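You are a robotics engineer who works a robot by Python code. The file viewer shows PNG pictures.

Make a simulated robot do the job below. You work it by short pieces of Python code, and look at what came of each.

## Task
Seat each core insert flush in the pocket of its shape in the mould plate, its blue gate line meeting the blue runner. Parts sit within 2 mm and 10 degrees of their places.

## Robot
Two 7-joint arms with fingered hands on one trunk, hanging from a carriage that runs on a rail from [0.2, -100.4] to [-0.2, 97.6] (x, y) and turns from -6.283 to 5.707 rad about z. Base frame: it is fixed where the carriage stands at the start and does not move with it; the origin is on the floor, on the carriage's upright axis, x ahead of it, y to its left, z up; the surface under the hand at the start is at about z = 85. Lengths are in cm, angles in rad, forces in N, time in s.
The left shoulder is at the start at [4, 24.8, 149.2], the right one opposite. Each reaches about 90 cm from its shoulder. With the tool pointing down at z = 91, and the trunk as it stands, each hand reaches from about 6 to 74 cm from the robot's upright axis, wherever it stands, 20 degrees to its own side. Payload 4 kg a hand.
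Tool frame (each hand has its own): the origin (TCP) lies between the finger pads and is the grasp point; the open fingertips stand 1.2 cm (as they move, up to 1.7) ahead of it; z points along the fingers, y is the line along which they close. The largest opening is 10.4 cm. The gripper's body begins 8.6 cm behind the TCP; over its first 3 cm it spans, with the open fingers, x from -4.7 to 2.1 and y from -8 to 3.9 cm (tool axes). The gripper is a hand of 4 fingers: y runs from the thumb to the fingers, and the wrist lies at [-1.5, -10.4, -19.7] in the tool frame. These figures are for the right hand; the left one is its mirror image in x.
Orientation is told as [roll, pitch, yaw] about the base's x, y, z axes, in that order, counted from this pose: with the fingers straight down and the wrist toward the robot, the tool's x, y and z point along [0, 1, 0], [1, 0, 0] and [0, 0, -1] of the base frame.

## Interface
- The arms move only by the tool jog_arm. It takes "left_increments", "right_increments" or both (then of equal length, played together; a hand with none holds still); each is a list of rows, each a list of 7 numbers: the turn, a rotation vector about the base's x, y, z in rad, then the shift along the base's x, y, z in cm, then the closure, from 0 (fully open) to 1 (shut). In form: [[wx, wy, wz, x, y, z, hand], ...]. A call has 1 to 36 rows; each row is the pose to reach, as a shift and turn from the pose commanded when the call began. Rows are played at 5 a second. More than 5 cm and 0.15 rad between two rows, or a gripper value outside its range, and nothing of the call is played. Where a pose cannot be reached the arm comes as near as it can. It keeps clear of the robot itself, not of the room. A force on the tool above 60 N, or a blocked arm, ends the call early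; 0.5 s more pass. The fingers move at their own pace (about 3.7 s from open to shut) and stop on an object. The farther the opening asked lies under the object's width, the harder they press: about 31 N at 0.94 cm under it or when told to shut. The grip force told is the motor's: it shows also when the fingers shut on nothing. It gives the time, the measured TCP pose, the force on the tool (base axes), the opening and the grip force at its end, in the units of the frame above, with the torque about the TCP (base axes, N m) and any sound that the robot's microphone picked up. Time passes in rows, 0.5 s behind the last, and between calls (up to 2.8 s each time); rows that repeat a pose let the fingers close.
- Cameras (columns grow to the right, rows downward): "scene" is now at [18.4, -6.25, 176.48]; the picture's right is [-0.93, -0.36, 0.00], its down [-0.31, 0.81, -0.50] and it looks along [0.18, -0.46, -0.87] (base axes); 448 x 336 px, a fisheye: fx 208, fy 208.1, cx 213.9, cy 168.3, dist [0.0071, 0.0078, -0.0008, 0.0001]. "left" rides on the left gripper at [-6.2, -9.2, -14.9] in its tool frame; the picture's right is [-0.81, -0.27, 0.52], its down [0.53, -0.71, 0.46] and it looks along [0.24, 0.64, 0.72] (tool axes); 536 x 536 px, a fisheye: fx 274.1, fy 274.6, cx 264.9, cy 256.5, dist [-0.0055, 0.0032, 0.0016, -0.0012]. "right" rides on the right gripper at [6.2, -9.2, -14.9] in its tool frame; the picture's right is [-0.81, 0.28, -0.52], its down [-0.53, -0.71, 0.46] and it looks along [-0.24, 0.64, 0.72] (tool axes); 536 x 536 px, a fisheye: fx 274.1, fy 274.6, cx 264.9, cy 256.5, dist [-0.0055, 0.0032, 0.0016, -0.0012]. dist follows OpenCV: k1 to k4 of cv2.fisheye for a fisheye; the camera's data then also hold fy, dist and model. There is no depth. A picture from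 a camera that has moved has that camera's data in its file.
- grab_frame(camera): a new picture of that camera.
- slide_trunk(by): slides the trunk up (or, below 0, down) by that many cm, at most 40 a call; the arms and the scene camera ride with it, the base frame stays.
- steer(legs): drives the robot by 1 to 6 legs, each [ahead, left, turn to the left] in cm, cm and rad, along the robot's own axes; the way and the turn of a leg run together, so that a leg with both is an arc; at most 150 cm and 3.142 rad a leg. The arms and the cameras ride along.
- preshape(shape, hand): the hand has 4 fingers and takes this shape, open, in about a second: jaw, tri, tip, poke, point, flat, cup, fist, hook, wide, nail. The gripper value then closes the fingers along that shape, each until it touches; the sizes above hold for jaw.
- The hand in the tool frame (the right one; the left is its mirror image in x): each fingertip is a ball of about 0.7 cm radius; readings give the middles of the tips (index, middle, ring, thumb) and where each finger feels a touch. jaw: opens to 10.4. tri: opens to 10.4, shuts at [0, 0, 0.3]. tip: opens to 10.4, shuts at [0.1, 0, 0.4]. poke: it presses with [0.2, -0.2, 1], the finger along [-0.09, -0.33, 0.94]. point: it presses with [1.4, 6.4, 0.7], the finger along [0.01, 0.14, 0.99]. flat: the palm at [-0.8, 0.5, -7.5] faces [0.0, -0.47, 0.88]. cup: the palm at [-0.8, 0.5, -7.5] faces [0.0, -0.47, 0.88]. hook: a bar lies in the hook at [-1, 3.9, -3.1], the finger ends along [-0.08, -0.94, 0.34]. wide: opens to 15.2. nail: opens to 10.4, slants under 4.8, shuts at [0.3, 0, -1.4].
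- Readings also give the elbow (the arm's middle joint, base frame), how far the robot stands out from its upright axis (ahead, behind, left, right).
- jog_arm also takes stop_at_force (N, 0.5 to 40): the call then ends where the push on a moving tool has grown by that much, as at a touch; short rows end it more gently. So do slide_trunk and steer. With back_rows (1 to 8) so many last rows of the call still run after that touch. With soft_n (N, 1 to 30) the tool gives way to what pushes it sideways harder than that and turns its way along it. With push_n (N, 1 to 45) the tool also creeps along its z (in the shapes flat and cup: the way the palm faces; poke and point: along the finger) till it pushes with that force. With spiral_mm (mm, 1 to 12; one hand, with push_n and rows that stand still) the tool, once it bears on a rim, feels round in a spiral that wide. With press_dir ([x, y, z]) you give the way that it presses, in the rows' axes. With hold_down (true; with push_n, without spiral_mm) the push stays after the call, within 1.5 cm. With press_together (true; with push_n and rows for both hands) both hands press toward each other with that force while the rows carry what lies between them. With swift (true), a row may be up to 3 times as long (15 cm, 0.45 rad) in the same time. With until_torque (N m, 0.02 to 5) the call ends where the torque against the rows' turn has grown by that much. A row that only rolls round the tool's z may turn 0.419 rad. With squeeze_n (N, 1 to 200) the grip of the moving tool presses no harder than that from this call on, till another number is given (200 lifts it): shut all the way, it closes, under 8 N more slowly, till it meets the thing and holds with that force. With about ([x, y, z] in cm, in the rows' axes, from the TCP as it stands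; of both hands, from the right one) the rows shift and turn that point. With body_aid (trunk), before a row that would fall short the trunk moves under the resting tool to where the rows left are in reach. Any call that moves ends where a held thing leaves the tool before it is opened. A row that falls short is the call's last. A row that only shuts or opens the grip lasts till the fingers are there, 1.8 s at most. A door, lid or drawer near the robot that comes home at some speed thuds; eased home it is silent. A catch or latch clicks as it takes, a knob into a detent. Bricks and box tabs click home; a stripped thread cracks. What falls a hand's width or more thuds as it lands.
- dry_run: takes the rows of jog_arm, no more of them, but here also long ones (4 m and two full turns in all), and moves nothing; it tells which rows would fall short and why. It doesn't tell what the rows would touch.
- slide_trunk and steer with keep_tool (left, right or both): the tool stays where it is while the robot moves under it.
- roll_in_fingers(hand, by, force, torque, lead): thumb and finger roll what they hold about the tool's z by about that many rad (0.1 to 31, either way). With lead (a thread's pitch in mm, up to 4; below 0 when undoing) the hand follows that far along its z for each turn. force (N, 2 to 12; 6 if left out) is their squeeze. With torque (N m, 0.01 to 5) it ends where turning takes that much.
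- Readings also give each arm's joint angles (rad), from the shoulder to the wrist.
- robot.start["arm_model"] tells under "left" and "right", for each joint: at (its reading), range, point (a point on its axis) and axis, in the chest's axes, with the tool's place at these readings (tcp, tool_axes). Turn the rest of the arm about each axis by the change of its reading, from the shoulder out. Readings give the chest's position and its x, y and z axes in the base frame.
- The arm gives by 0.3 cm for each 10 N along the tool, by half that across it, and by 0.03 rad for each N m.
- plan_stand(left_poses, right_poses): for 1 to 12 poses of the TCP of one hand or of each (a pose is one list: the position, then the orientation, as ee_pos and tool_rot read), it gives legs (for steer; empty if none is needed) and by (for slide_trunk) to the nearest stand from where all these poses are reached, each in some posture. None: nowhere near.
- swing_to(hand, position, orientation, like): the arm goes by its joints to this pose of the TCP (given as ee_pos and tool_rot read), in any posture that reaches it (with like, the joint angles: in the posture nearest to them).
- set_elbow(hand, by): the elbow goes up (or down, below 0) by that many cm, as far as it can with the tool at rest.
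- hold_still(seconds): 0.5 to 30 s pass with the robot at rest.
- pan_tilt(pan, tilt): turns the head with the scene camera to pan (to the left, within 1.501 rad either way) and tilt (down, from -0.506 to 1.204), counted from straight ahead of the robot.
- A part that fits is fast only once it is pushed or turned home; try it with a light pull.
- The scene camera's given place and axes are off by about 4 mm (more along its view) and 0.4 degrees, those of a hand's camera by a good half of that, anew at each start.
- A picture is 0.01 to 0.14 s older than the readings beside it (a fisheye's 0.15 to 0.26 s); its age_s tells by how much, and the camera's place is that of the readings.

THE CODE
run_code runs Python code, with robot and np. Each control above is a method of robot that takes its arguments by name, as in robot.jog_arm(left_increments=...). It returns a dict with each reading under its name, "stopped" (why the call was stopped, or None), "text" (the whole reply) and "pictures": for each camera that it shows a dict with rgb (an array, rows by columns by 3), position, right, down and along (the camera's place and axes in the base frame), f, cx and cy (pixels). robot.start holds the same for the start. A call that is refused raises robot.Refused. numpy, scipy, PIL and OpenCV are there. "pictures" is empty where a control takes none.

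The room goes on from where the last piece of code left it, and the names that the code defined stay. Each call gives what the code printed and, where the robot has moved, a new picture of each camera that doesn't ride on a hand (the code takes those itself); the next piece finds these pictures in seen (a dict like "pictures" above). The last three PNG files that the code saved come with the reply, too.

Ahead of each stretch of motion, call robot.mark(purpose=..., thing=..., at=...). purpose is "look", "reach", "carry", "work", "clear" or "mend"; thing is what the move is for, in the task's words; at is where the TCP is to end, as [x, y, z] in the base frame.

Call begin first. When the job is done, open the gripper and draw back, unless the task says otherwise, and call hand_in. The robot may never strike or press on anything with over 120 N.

Request:
begin()

```text
The code runs in /workdir/runs/start0.
time: 0.0
left_ee_pos: [45.68, 4.97, 110.01]
left_tool_rot: [-0.002, -0.001, -0.001]
left_wrist_force: [-0.6, -0.6, 0.2]
left_moment: [-0.03, 0.01, 0.03]
left_grip_width: 10.37
left_grip_force: 0.0
left_shape: jaw
left_fingertips: [[-0.66, 5.75, 0.26], [1.08, 5.86, 0.38], [2.76, 6.04, 0.04], [0.0, -5.92, 0.22]]
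left_joint angles: [0.099, 0.129, -0.628, 2.021, -0.218, -1.504, 0.621]
left_elbow: [9.82, 27.24, 117.34]
right_ee_pos: [33.65, -31.39, 112.34]
right_tool_rot: [0.0, 0.0, 0.0]
right_wrist_force: [0.1, -0.4, -0.9]
right_moment: [-0.02, -0.04, -0.02]
right_grip_width: 10.38
right_grip_force: 0.0
right_shape: jaw
right_fingertips: [[0.56, 5.76, 0.33], [-1.14, 5.87, 0.46], [-2.83, 5.96, -0.1], [-0.01, -5.92, 0.13]]
right_joint angles: [-0.302, 1.763, -0.476, 2.51, 0.185, -0.834, 1.618]
right_elbow: [8.01, -56.81, 153.04]
trunk travel left (down, up): [-61.4, 14.9]
robot x, y, heading: [0.17, -0.09, -0.001]
stands out: [53.3, 9.4, 34.5, 64.6]
chest position: [-0.02, 0.04, 149.1]
chest axes: [[1.0, 0.0, 0.0], [0.0, 1.0, 0.0], [0.0, 0.0, 1.0]]
head pan, tilt: [-1.204, 1.052]
at 0 s; pictures: scene
```

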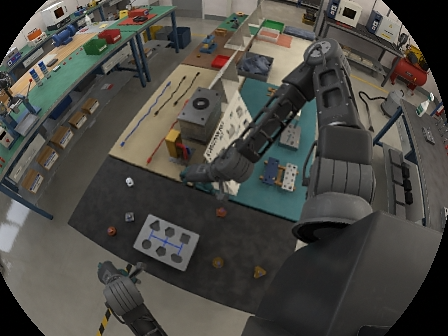

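```python
from PIL import Image
import cv2
print(robot.start.keys())
print(robot.start['arm_model'])
P={}
for c in ['scene','left','right']:
    r=robot.grab_frame(camera=c)
    p=r['pictures'][c]; P[c]=p
    print(c,{k:v for k,v in p.items() if k!='rgb'})
    im=Image.fromarray(p['rgb']); s=3 if c=='scene' else 2
    im.resize((im.width*s,im.height*s),Image.LANCZOS).save(f'{c}.png')
```

```text
dict_keys(['stopped', 'text', 'time', 'left_ee_pos', 'left_tool_rot', 'left_wrist_force', 'left_moment', 'left_grip_width', 'left_grip_force', 'left_shape', 'left_fingertips', 'left_joint angles', 'left_elbow', 'right_ee_pos', 'right_tool_rot', 'right_wrist_force', 'right_moment', 'right_grip_width', 'right_grip_force', 'right_shape', 'right_fingertips', 'right_joint angles', 'right_elbow', 'trunk travel left (down, up)', 'robot x, y, heading', 'stands out', 'chest position', 'chest axes', 'head pan, tilt', 'pictures', 'arm_model'])
{'left': {'at': [0.09983, 0.13003, -0.62814, 2.02179, -0.21799, -1.50395, 0.62151], 'range': [[-1.15192, 2.96706], [-0.40143, 2.56563], [-2.56563, 2.56563], [0.03491, 2.51327], [-2.86234, 2.86234], [-2.00713, 2.00713], [-3.00197, 3.00197]], 'point': [[4.0, 17.65, 0.0], [4.0, 24.83, 0.0], [4.96, 26.09, -9.6], [9.71, 27.24, -32.0], [18.81, 20.28, -29.83], [35.26, 6.4, -19.45], [38.57, 6.4, -23.84]], 'axis': [[0.0, -1.0, 0.0], [0.995, 0.0, 0.0997], [-0.0988, -0.1296, 0.9866], [-0.5743, -0.8023, -0.1629], [-0.6883, 0.5809, -0.4345], [-0.4648, -0.813, -0.3507], [-0.6017, -0.0005, 0.7987]], 'slides': [False, False, False, False, False, False, False], 'tcp': [45.71, 4.91, -39.18], 'tool_axes': [[-0.0003, 1.0, 0.0004], [1.0, 0.0003, -0.0002], [-0.0002, 0.0004, -1.0]]}, 'right': {'at': [-0.30177, 1.76278, -0.47682, 2.50996, 0.185, -0.83479, 1.61775], 'range':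 [[-1.15192, 2.96706], [-0.40143, 2.56563], [-2.56563, 2.56563], [0.03491, 2.51327], [-2.86234, 2.86234], [-2.00713, 2.00713], [-3.00197, 3.00197]], 'point': [[4.0, -17.65, 0.0], [4.0, -24.83, 0.0], [4.55, -34.38, 1.78], [8.04, -56.95, 3.78], [14.14, -50.62, -3.88], [23.13, -32.92, -17.19], [26.44, -32.92, -21.58]], 'axis': [[0.0, -1.0, 0.0], [-0.9548, 0.0, 0.2972], [0.0567, -0.9816, 0.1822], [0.6975, 0.1696, 0.6963], [0.376, 0.7405, -0.557], [0.7978, 0.0471, 0.6011], [0.6018, 0.0003, -0.7986]], 'slides': [False, False, False, False, False, False, False], 'tcp': [33.58, -31.41, -36.92], 'tool_axes': [[-0.0003, 1.0, 0.0001], [1.0, 0.0003, 0.0], [0.0, 0.0001, -1.0]]}}
scene {'position': array([ 18.4 ,  -6.25, 176.48]), 'right': array([-0.9333, -0.3591,  0.    ]), 'down': array([-0.3118,  0.8104, -0.496 ]), 'along': array([ 0.1781, -0.4629, -0.8683]), 'f': 208.0, 'cx': 213.9, 'cy': 168.3, 'fy': 208.1, 'dist': array([ 0.0071,  0.0078, -0.0008,  0.0001]), 'model': 'fisheye', 'age_s': 0.21}
left {'position': array([ 36.49,  -1.17, 124.91]), 'right': array([-0.2756, -0.8101, -0.5174]), 'down': array([-0.7136,  0.5331, -0.4545]), 'along': array([ 0.644 ,  0.2439, -0.725 ]), 'f': 274.1, 'cx': 264.9, 'cy': 256.5, 'fy': 274.6, 'dist': array([-0.0055,  0.0032,  0.0016, -0.0012]), 'model': 'fisheye', 'age_s': 0.244}
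right {'position': array([ 24.42, -25.32, 127.1 ]), 'right': array([ 0.2754, -0.8108,  0.5165]), 'down': array([-0.7133, -0.5326, -0.4556]), 'along': array([ 0.6445, -0.2429, -0.725 ]), 'f': 274.1, 'cx': 264.9, 'cy': 256.5, 'fy': 274.6, 'dist': array([-0.0055,  0.0032,  0.0016, -0.0012]), 'model': 'fisheye', 'age_s': 0.174}
at 0 s; pictures: scene.png, left.png, right.png
```

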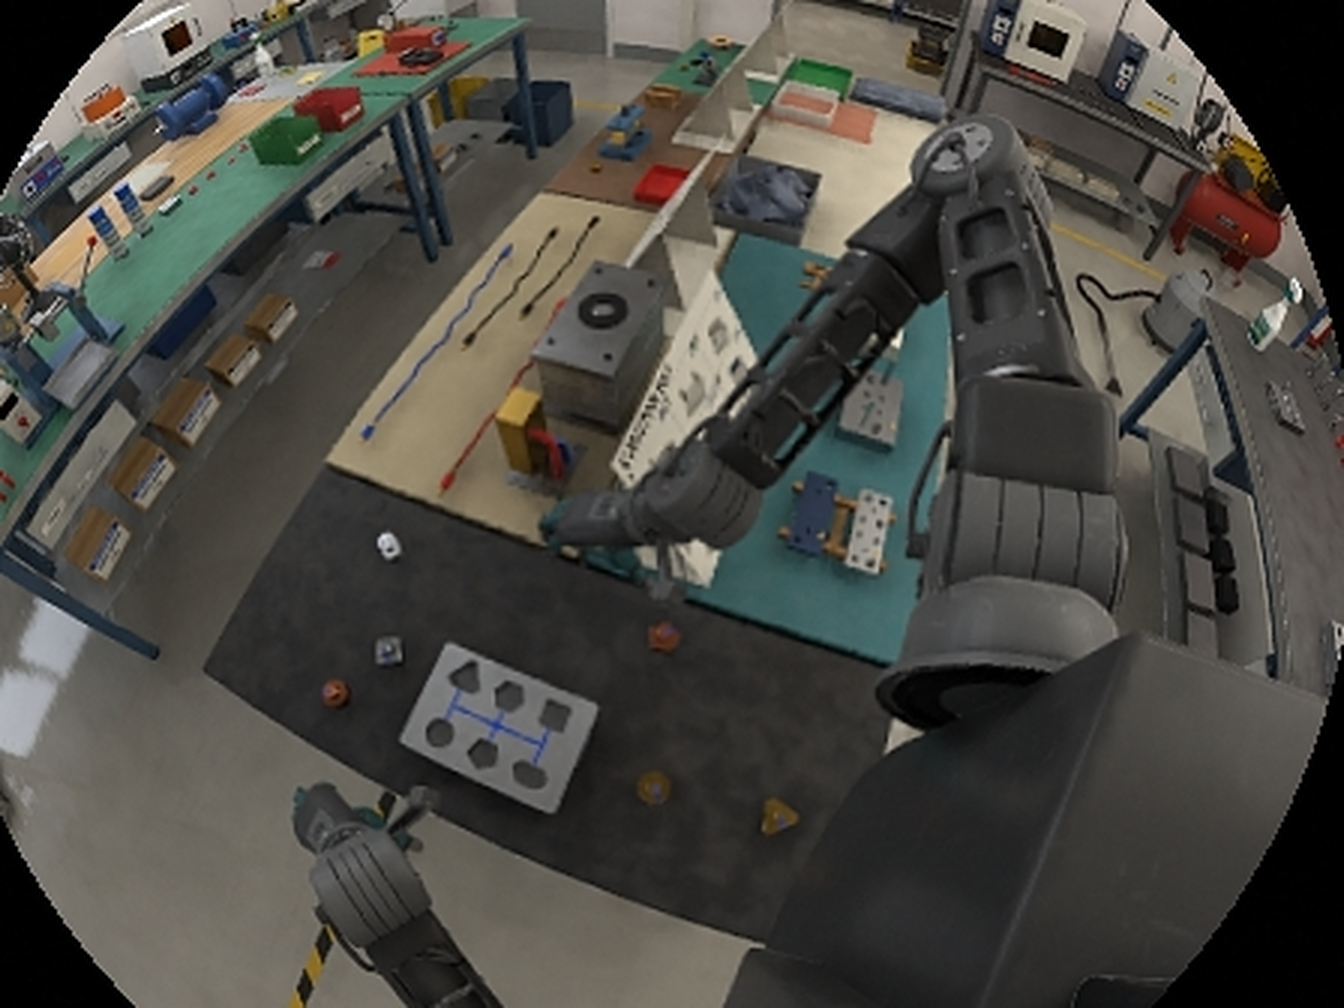

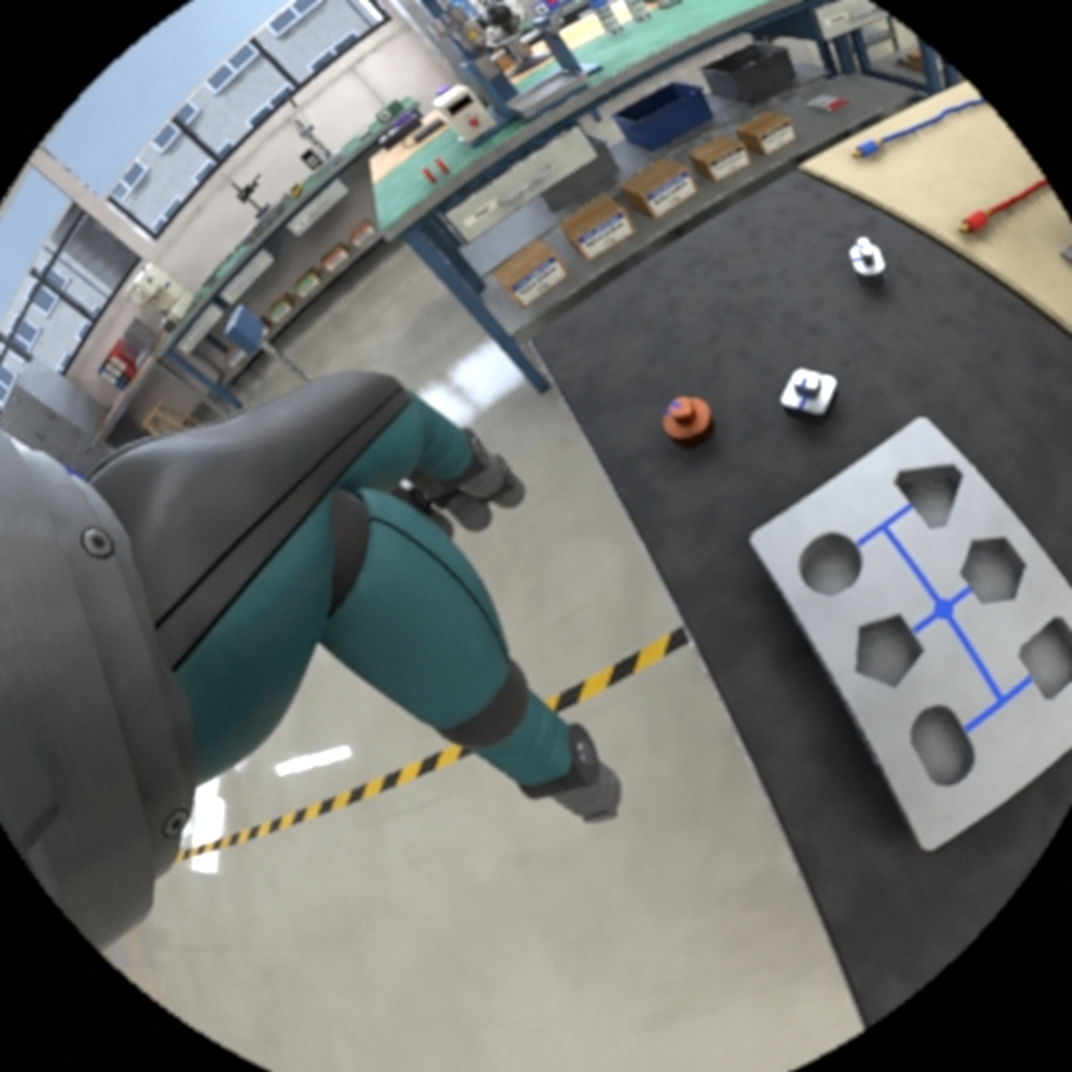

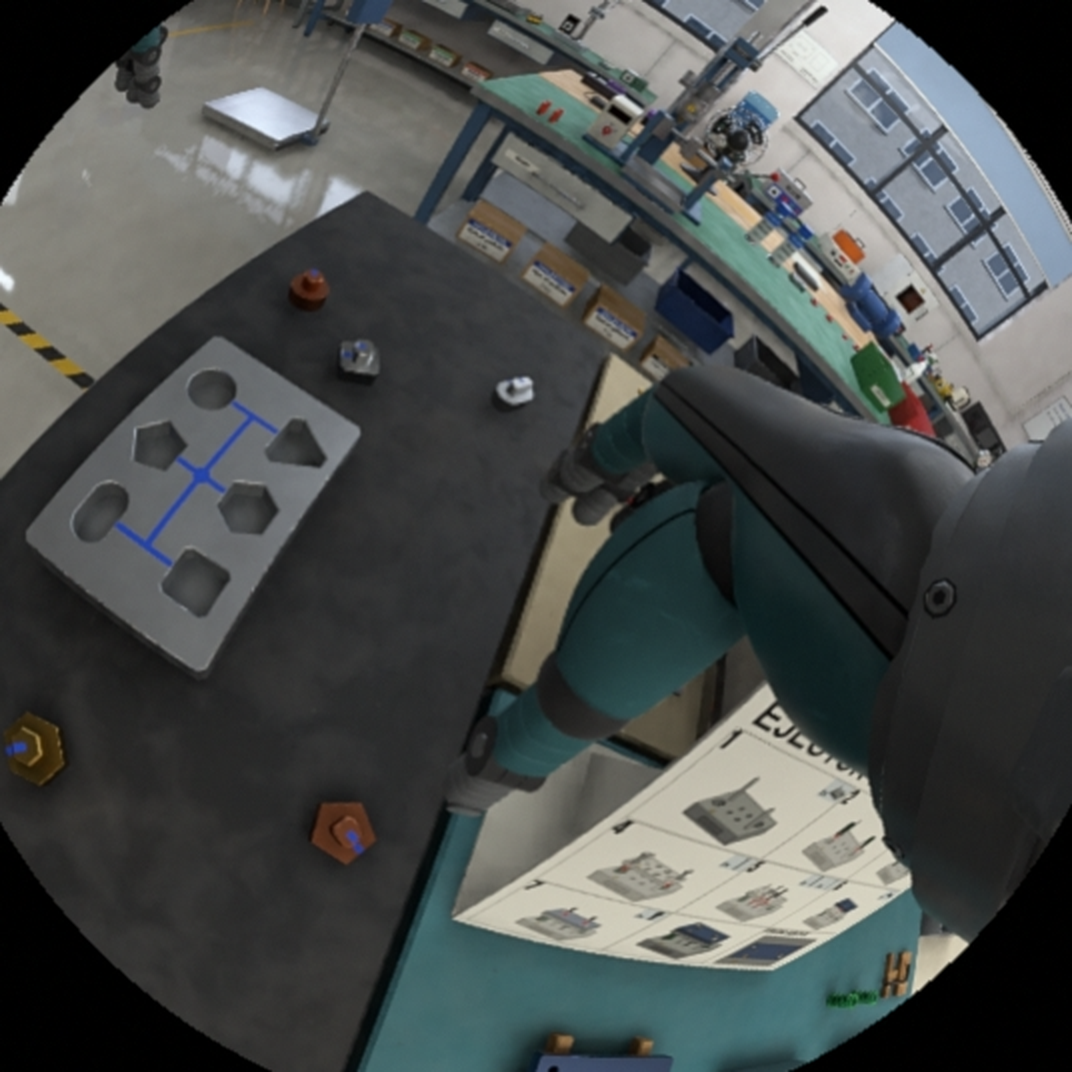

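```python
def proj(p,X):
    X=np.asarray(X,float); d=X-p['position']
    x=d@p['right']; y=d@p['down']; z=d@p['along']
    r=np.hypot(x,y); th=np.arctan2(r,z); k=p['dist']
    td=th*(1+k[0]*th**2+k[1]*th**4+k[2]*th**6+k[3]*th**8)
    s=td/np.maximum(r,1e-9)
    return np.stack([p['cx']+p['f']*x*s,p['cy']+p['fy']*y*s],-1)
def ray(p,uv):
    uv=np.asarray(uv,float)
    a=(uv[...,0]-p['cx'])/p['f']; b=(uv[...,1]-p['cy'])/p['fy']
    td=np.hypot(a,b); th=td.copy(); k=p['dist']
    for _ in range(20):
        th=td/(1+k[0]*th**2+k[1]*th**4+k[2]*th**6+k[3]*th**8)
    s=np.sin(th)/np.maximum(td,1e-9)
    return (a*s)[...,None]*p['right']+(b*s)[...,None]*p['down']+np.cos(th)[...,None]*p['along']
def onz(p,uv,z):
    d=ray(p,uv); t=(z-p['position'][2])/d[...,2]
    return p['position']+t[...,None]*d
def tri(obs):
    A=np.zeros((3,3));b=np.zeros(3)
    for p,uv in obs:
        d=ray(p,np.array(uv,float)); d/=np.linalg.norm(d); M=np.eye(3)-np.outer(d,d); A+=M; b+=M@p['position']
    X=np.linalg.solve(A,b)
    return X,[np.round(proj(p,X)-np.array(uv),1) for p,uv in obs]
def ortho(p,x0,x1,y0,y1,z,s=20,grid=None):
    # picture: right=+x, up=+y
    xs=x0+(np.arange(int((x1-x0)*s))+.5)/s; ys=y1-(np.arange(int((y1-y0)*s))+.5)/s
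    X,Y=np.meshgrid(xs,ys); uv=proj(p,np.stack([X,Y,np.full_like(X,z)],-1)).astype(np.float32)
    im=cv2.remap(p['rgb'],uv[...,0],uv[...,1],cv2.INTER_CUBIC)
    if grid:
        im=im.copy()
        for gx in np.arange(np.ceil(x0/grid)*grid,x1,grid):
            u=int((gx-x0)*s); cv2.line(im,(u,0),(u,8),(255,255,0),1); cv2.putText(im,f'{gx:g}',(u+2,20),0,0.4,(255,255,0),1)
            for gy in np.arange(np.ceil(y0/grid)*grid,y1,grid):
                v=int((y1-gy)*s); cv2.circle(im,(u,v),1,(255,255,0),-1)
        for gy in np.arange(np.ceil(y0/grid)*grid,y1,grid):
            v=int((y1-gy)*s); cv2.putText(im,f'{gy:g}',(2,v),0,0.4,(255,255,0),1)
    return im
def save(n,im): Image.fromarray(im).save(n)
L,R,S=P['left'],P['right'],P['scene']
h=lambda u,v:((u+.5)/2-.5,(v+.5)/2-.5)
t=lambda u,v:((u+.5)/3-.5,(v+.5)/3-.5)
print('sprue',tri([(L,h(943,608)),(R,h(202,476)),(S,t(497,724))]))
print('T1',tri([(L,h(885,526)),(R,h(252,417))]))
print('T2',tri([(L,h(1004,702)),(R,h(146,546))]))
print('round',tri([(L,h(682,406)),(R,h(313,276))]))
print('sq',tri([(L,h(808,381)),(R,h(358,350))]))
print('oval',tri([(L,h(866,248)),(R,h(518,384))]))
for n,p in P.items():
    save(n+'.png',ortho(p,-5,75,-45,0,85,16,5))
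```

```text
sprue (array([ 42.78028121, -12.38339912,  89.24315425]), [array([-0.3, -1.3]), array([-1.2,  0.6]), array([ 0. , -0.1])])
T1 (array([ 49.69377469, -12.39300443,  89.53633783]), [array([-0.2, -1.2]), array([-0.8,  0.5])])
T2 (array([ 35.49654353, -12.45534067,  89.55032756]), [array([-0.1, -2.1]), array([-1.5,  0.8])])
round (array([68.86491582, -5.66766421, 89.47506293]), [array([-0.2, -0.8]), array([-0.5,  0.4])])
sq (array([ 63.32835222, -15.4042197 ,  89.51137828]), [array([0.1, 0.2]), array([ 0.1, -0.1])])
oval (array([ 72.80241427, -31.0641774 ,  89.52140115]), [array([-0.1, -0.4]), array([-0.3,  0.2])])
at 0 s; pictures: scene.png, left.png, right.png
```

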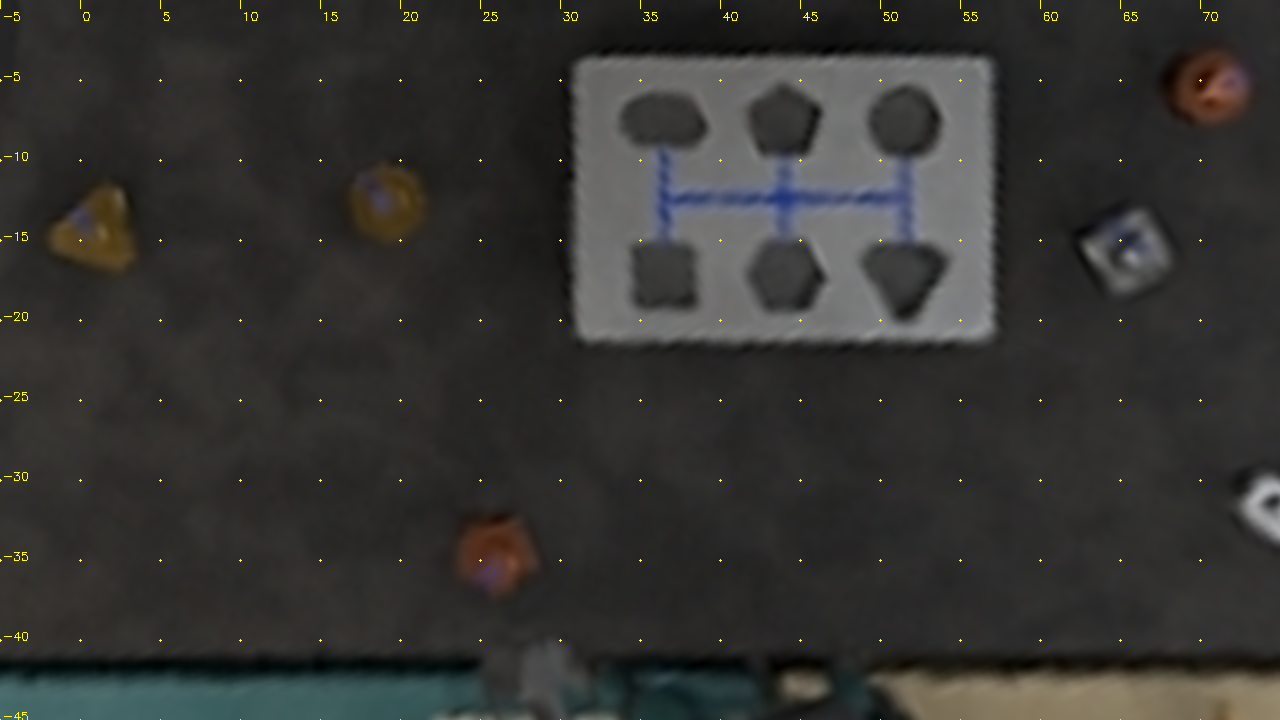

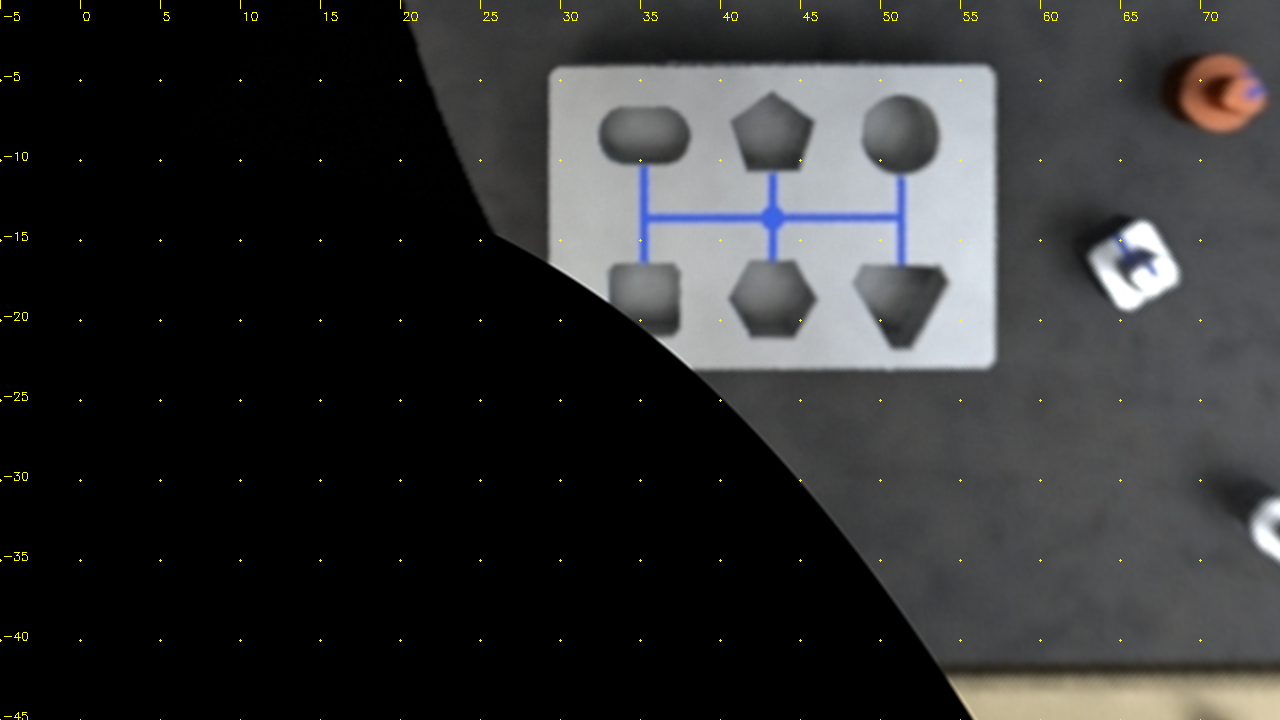

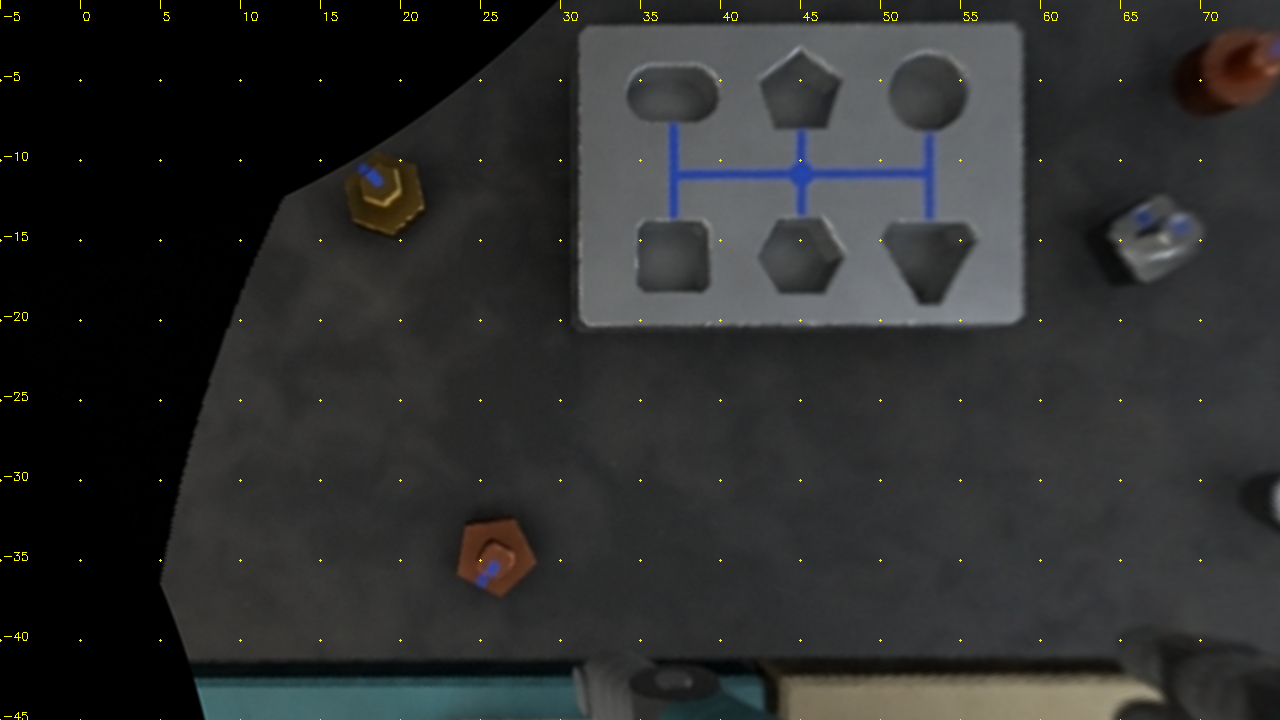

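```python
def crop(p,X,w=24,s=10):
    u,v=proj(p,np.array(X,float))
    M=np.array([[1/s,0,u-w],[0,1/s,v-w]])
    return cv2.warpAffine(p['rgb'],M,(2*w*s,2*w*s),flags=cv2.INTER_LANCZOS4|cv2.WARP_INVERSE_MAP)
def gam(im,g=0.7): return (255*(im/255.)**g).astype(np.uint8)
ins={'tri':[1.2,-14,87],'hex':[19,-12.8,87],'pent':[26,-34.3,87],'round':[69,-5.7,87],'sq':[63.5,-15.4,87],'oval':[72.8,-31,87]}
save('a.png',np.vstack([np.hstack([gam(crop(L,ins[k],22)) for k in ['round','sq','oval']]),np.hstack([gam(crop(R,ins[k],22)) for k in ['round','sq','oval']])]))
save('b.png',np.hstack([gam(crop(R,ins[k],24,14)) for k in ['hex','pent']]))
fr=[robot.grab_frame(camera='scene')['pictures']['scene']['rgb'].astype(float) for _ in range(8)]
print(np.std(fr,0).mean())
S2=dict(S); S2['rgb']=np.mean(fr,0).astype(np.uint8)
ks=list(ins)
ims=[gam(ortho(S2,ins[k][0]-5,ins[k][0]+5,ins[k][1]-5,ins[k][1]+5,87,40))[:399,:399] for k in ks]
save('c.png',np.vstack([np.hstack(ims[:3]),np.hstack(ims[3:])]))
```

```text
0.6715638083131608
at 0 s; pictures: a.png, b.png, c.png
```

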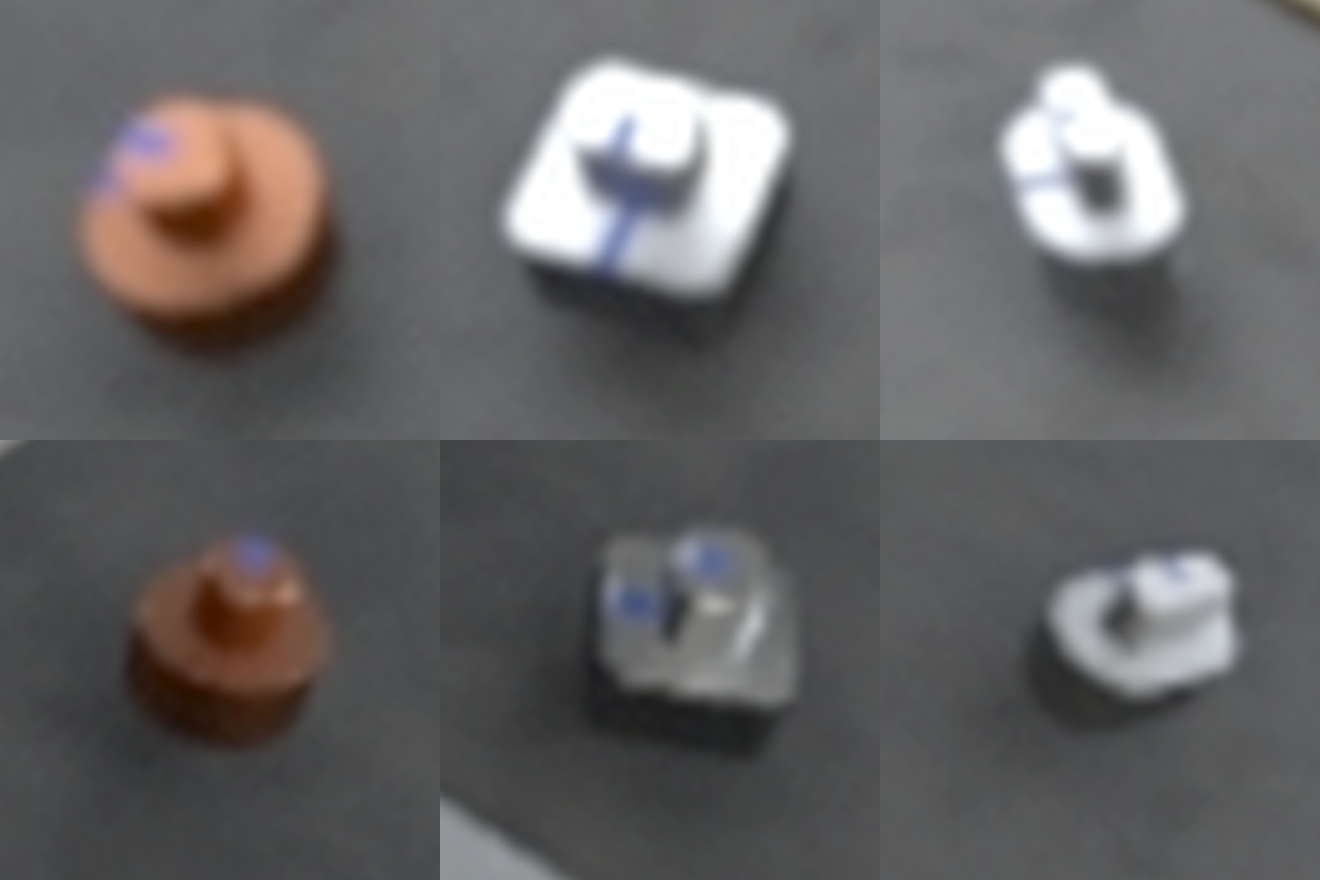

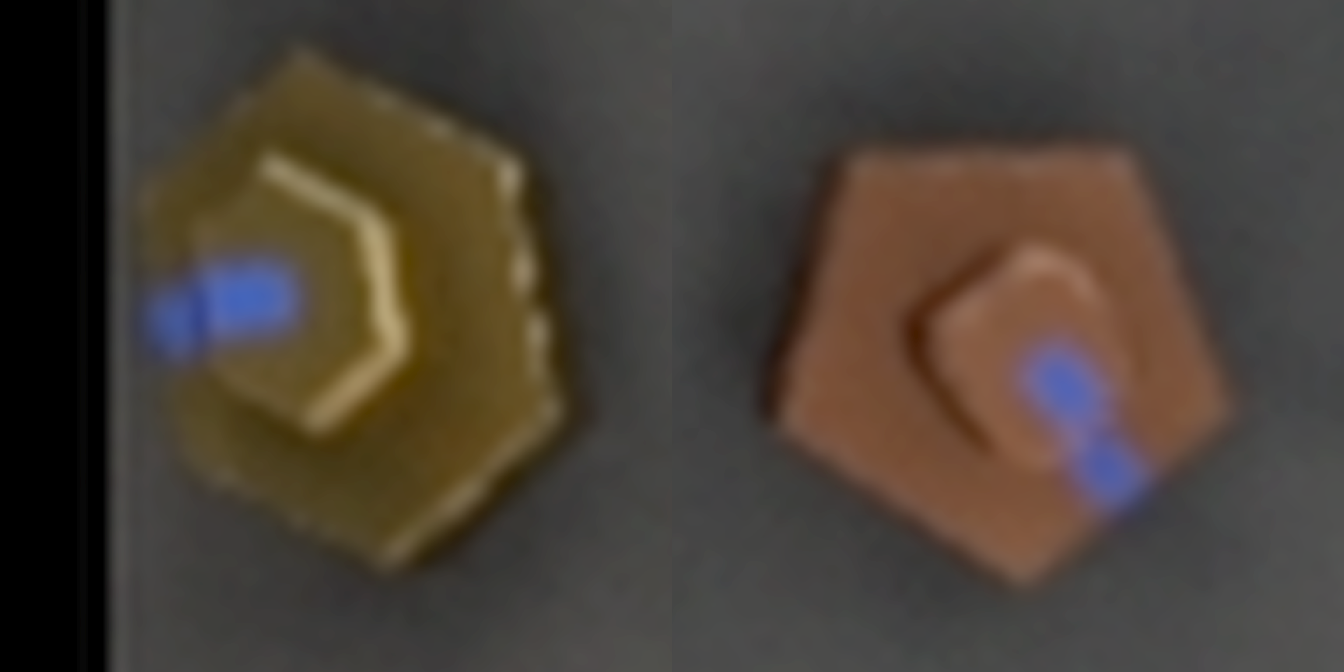

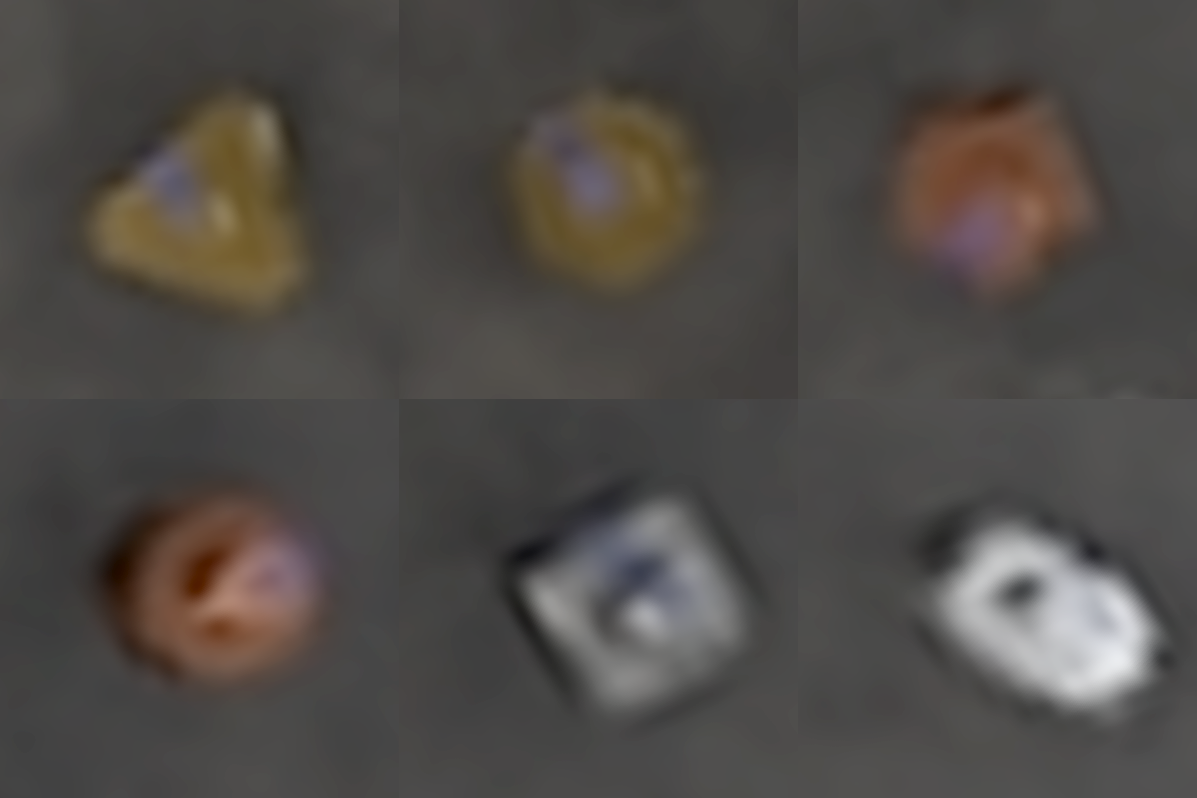

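```python
def avg(c,n=6):
    ps=[robot.grab_frame(camera=c)['pictures'][c] for _ in range(n)]
    p=dict(ps[-1]); p['rgb']=np.round(np.mean([q['rgb'].astype(float) for q in ps],0)).astype(np.uint8)
    return p
L0=avg('left');R0=avg('right');S0=avg('scene')
for n,p in [('a',L0),('b',R0),('c',S0)]:
    save(n+'.png',ortho(p,28,58,-23,-2,89.3,40,1))
```

```text
at 0 s; pictures: a.png, b.png, c.png
```

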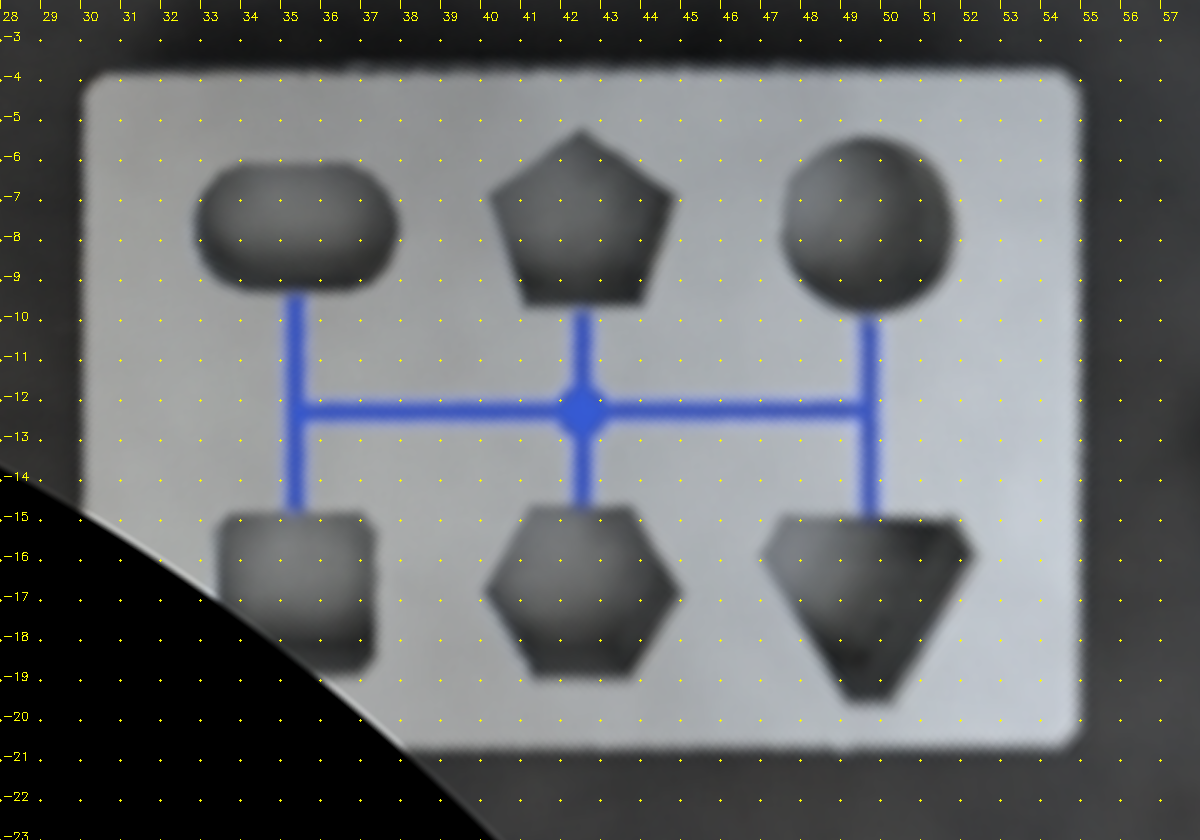

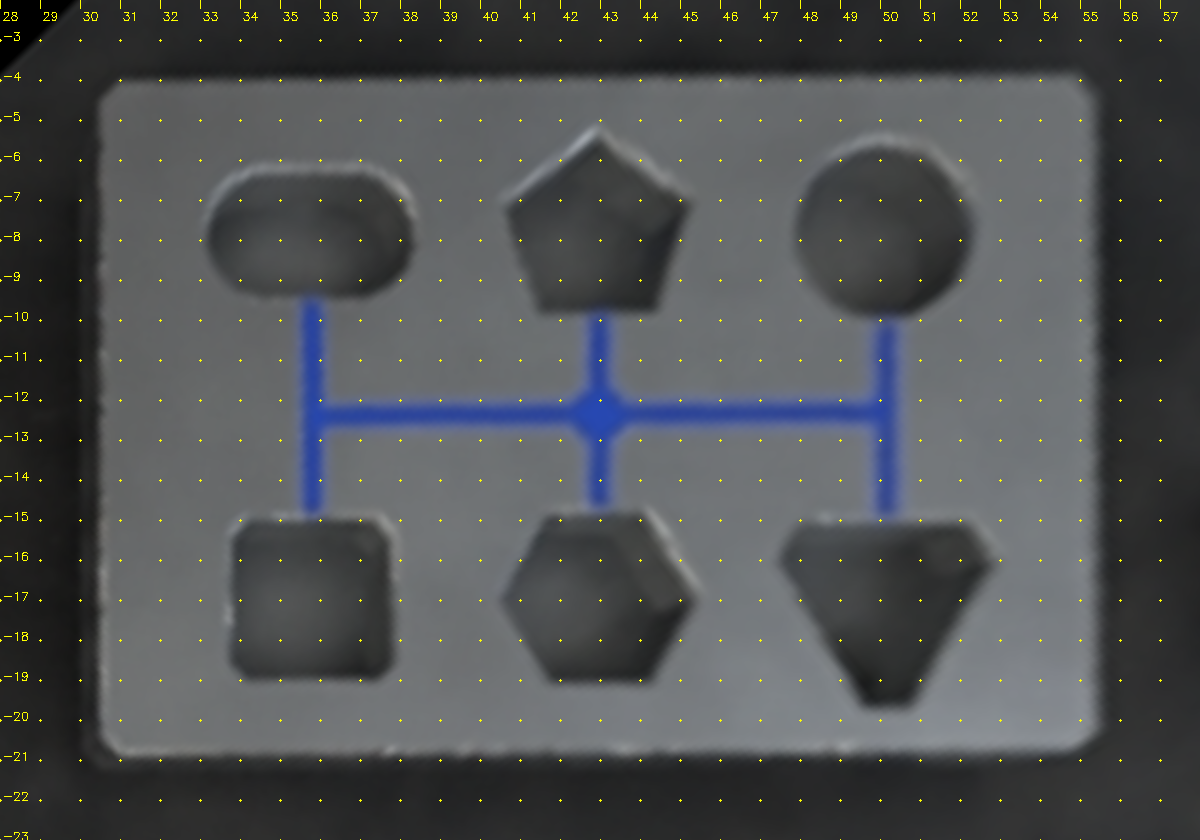

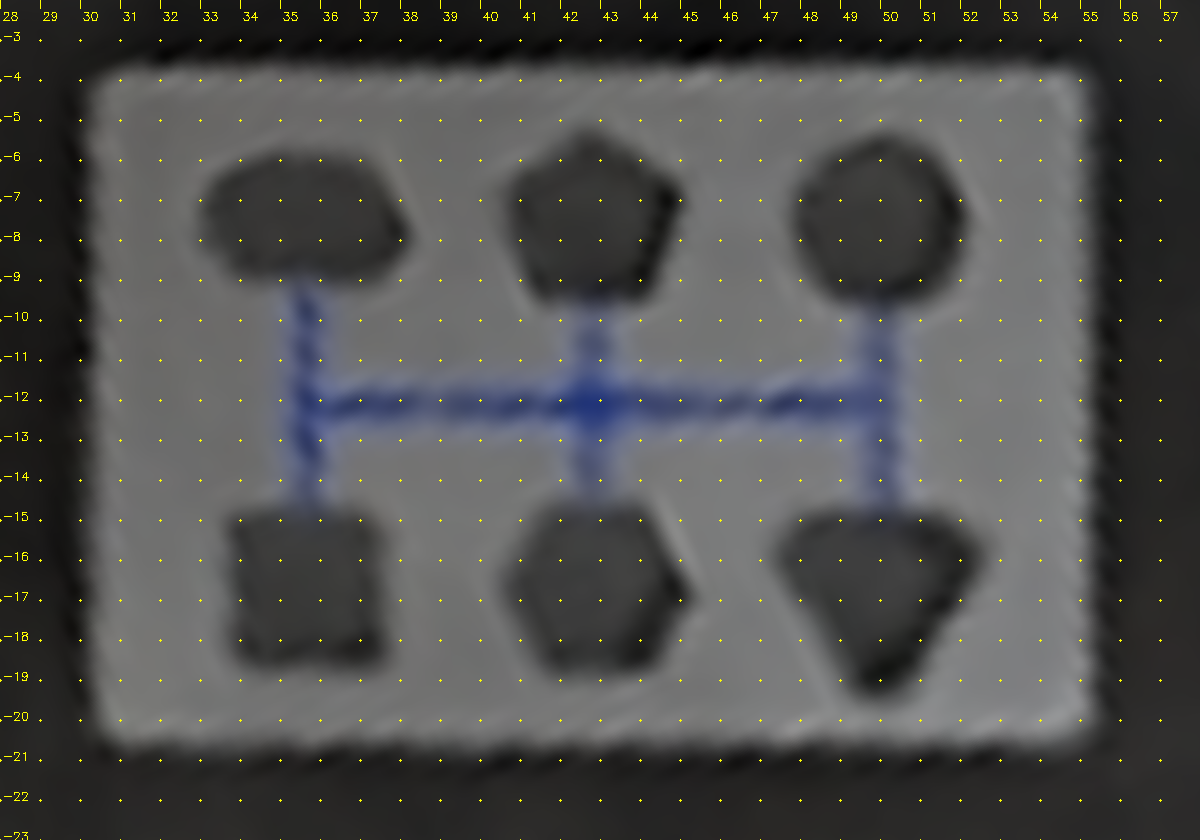

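```python
print('board bl',onz(R0,h(454,917),85),onz(S0,t(710,587),85),'br',onz(R0,h(775,968),85))
def ony(p,uv,y):
    d=ray(p,uv); return p['position']+d*(y-p['position'][1])/d[1]
for y in (-44,-45,-46,-47): print(ony(S0,t(612,465),y))
print('mould base',onz(S0,t(548,415),85),onz(S0,t(612,432),85))
for uv,b in [((532,358),(548,415)),((620,378),(612,432)),((500,420),(508,468))]:
    print(ony(S0,t(*uv),onz(S0,t(*b),85)[1]))
d=np.radians
def ps(poses,hand='right'):
    r=robot.plan_stand(**{hand+'_poses':[[x,y,z,0,0,d(a)] for x,y,z,a in poses]})
    return r['text']
print(ps([(26,-34.3,89,-32),(42.8,-7.7,91,0)]))
print(ps([(19,-12.8,89,10),(42.8,-16.9,91,-30)]))
print(ps([(1.2,-14,89,40),(50,-16.9,91,0)]))
print(ps([(63.5,-15.4,89,30),(35.6,-16.9,91,0)]))
print(ps([(69,-5.7,89,40),(50,-7.7,91,-90)]))
print(ps([(73,-31,89,55),(35.6,-7.7,91,-90)]))
print(robot.dry_run(right_increments=[[0,0,d(40),1.2-33.65,-14+31.39,89-112.34,0]])['text'])
```

```text
board bl [ 22.53742171 -45.47615231  85.        ] [ 21.89027723 -45.03688283  85.        ] br [ 22.66444606 -88.83411619  85.        ]
[ 36.92572345 -44.         113.17984203]
[ 37.41647109 -45.         111.50301665]
[ 37.90721873 -46.         109.82619127]
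[ 38.39796638 -47.         108.1493659 ]
mould base [ 60.73076573 -66.92776967  85.        ] [ 47.94555619 -67.470687    85.        ]
[ 61.70329995 -66.92776967 100.26405102]
[ 45.87085136 -67.470687   100.6817574 ]
[ 60.76448043 -53.65696365  99.70112878]
legs: []
by: 0.0
legs: []
by: 0.0
legs: []
by: 0.0
legs: [[0.0, 0.0, 0.262]]
by: -10.0
legs: [[0.0, 0.0, 0.262]]
by: -30.0
legs: [[0.01, -7.32, 0.0], [0.0, 0.0, 0.524]]
by: -30.0
right hand would fall short: row 1 (row 1: joint 4 at its end (1 is at the shoulder); short by 42.4 cm and 0.681 rad; another posture of the arm reaches the last pose; with body_aid the robot looks for a place from which the rows are in reach)
right fingertips at the last pose, as now bent (base frame): [[5.2, -9.8, 88.6], [6.4, -11.1, 88.5], [7.4, -12.4, 88.9], [-3.4, -17.8, 88.7]]
at 0 s; pictures: scene
```

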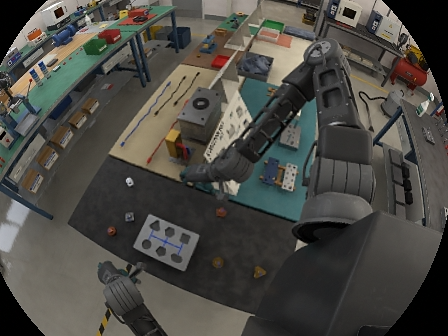

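```python
from scipy.spatial.transform import Rotation as Ro
from scipy.optimize import least_squares
AM=robot.start['arm_model']
R0t=np.array([[0,1,0],[1,0,0],[0,0,-1.]]).T
def Rtool(rpy): return Ro.from_euler('xyz',rpy).as_matrix()@R0t
def Rz(a): return Ro.from_euler('z',a).as_matrix()
def fk(hand,q):
    m=AM[hand]; Rm=np.eye(3); tt=np.zeros(3); pts=[]
    for i in range(7):
        p=np.array(m['point'][i]); a=np.array(m['axis'][i]); a=a/np.linalg.norm(a)
        pts.append(Rm@p+tt)
        Ri=cv2.Rodrigues(a*(q[i]-m['at'][i]))[0]
        tt=tt+Rm@(p-Ri@p); Rm=Rm@Ri
    return Rm@np.array(m['tcp'])+tt, Rm@np.array(m['tool_axes']).T, np.array(pts)
def ik(hand,pos,yaw,stand=(0,0,149.1),q0=None,w=0.02):
    y0,hd,zc=stand
    Rc=Rz(d(hd)); c=np.array([0,y0,zc])
    pt=Rc.T@(np.array(pos)-c); Rt=Rc.T@Rtool([0,0,d(yaw)])
    rg=np.array(AM[hand]['range']); q0=np.array(AM[hand]['at']) if q0 is None else q0
    q0=np.clip(q0,rg[:,0]+1e-3,rg[:,1]-1e-3)
    def f(q):
        p,Rm,_=fk(hand,q)
        return np.r_[(p-pt),20*cv2.Rodrigues(Rm@Rt.T)[0].ravel(),w*(q-q0),w*0.6*((q-rg.mean(1))/(rg[:,1]-rg[:,0])*2)**3]
    s=least_squares(f,q0,bounds=(rg[:,0],rg[:,1]),max_nfev=60)
    p,Rm,pts=fk(hand,s.x)
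    return s.x,np.linalg.norm(s.fun[:6]),Rc@pts[3]+c,Rc@pts[5]+c
np.set_printoptions(precision=2,suppress=True,linewidth=160)
cur=np.array([33.65,-31.39,112.34])
def dry(ws,hand='right',cur=cur,yaw0=0):
    rows=[[0,0,d(a-yaw0),x-cur[0],y-cur[1],z-cur[2],0.6] for x,y,z,a in ws]
    return robot.dry_run(**{hand+'_increments':rows})['text']
W=[(26,-34.3,97,-32),(26,-34.3,88.5,-32),(26,-34.3,96,-32),(42.8,-7.7,96,0),(42.8,-7.7,90.5,0),(42.8,-7.7,96,0)]
print(dry(W))
W+=[(19,-12.8,95,10),(19,-12.8,88.5,10),(19,-12.8,96,10),(42.8,-16.9,96,-30),(42.8,-16.9,90.5,-30),(42.8,-16.9,96,-30)]
print(dry(W))
for a in (40,130,-50,-140):
    print(a,dry(W+[(1.2,-14,95,a),(1.2,-14,88.5,a),(1.2,-14,96,a),(50,-16.9,97,a-40),(50,-16.9,90.5,a-40)]))
```

```text
every row is in reach
right fingertips at the last pose, as now bent (base frame): [[48.5, -7.1, 95.6], [48.6, -8.8, 95.5], [48.6, -10.5, 95.9], [36.8, -7.7, 95.7]]
every row is in reach
right fingertips at the last pose, as now bent (base frame): [[48.0, -19.3, 95.6], [47.3, -20.8, 95.5], [46.4, -22.3, 95.9], [37.6, -14.0, 95.7]]
40 every row is in reach
right fingertips at the last pose, as now bent (base frame): [[55.7, -16.3, 90.1], [55.8, -18.0, 90.0], [55.8, -19.7, 90.4], [44.0, -16.9, 90.2]]
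130 every row is in reach
right fingertips at the last pose, as now bent (base frame): [[49.3, -11.1, 90.1], [51.0, -11.0, 90.0], [52.7, -11.0, 90.4], [49.9, -22.8, 90.2]]
-50 every row is in reach
right fingertips at the last pose, as now bent (base frame): [[50.5, -22.7, 90.1], [48.8, -22.8, 90.0], [47.1, -22.8, 90.4], [49.9, -11.0, 90.2]]
-140 right hand would fall short: row 16, 17 (row 16: the arm would meet the robot's body; short by 42.8 cm and 0.611 rad; the last pose is in reach with the trunk moved by -15.0 cm; with body_aid the robot looks for a place from which the rows are in reach)
right fingertips at the last pose, as now bent (base frame): [[44.1, -17.5, 90.1], [44.0, -15.8, 90.0], [44.0, -14.1, 90.4], [55.8, -16.9, 90.2]]
at 0 s; pictures: scene
```

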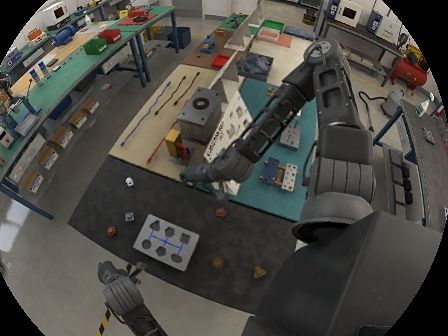

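```python
def cu(p,X,c,w=22,s=10): return proj(p,np.array(X,float))-w+np.array(c)/s
X=ins['sq']
print('gate end',tri([(L,cu(L,X,(165,275))),(R,cu(R,X,(165,162)))]))
print('corner',tri([(L,cu(L,X,(273,295))),(R,cu(R,X,(175,238)))]))
print('corner',tri([(L,cu(L,X,(342,110))),(R,cu(R,X,(350,258)))]))
print('boss line',tri([(L,cu(L,X,(185,135))),(R,cu(R,X,(268,120)))]))
ims=[]
for k in ['round','sq','oval']:
    x,y,_=ins[k]
    ims.append(np.hstack([gam(ortho(p,x-4,x+4,y-4,y+4,z,40,1))[:319,:319] for z in (87.5,89.5) for p in (L0,R0)]))
save('a.png',np.vstack(ims))
ims=[]
for k in ['hex','pent']:
    x,y,_=ins[k]
    ims.append(np.hstack([gam(ortho(R0,x-4,x+4,y-4,y+4,z,60,1))[:479,:479] for z in (87.5,89.5)]))
save('b.png',np.vstack(ims))
```

```text
gate end (array([ 62.98, -13.84,  87.73]), [array([-0.4, -1.5]), array([-1. ,  0.8])])
corner (array([ 61.52, -15.07,  87.59]), [array([-0.3, -1.5]), array([-1. ,  0.7])])
corner (array([ 63.35, -18.17,  88.08]), [array([-0.2, -0.8]), array([-0.6,  0.4])])
boss line (array([ 63.86, -15.26,  89.41]), [array([-0.4, -1.4]), array([-0.9,  0.7])])
at 0 s; pictures: a.png, b.png
```

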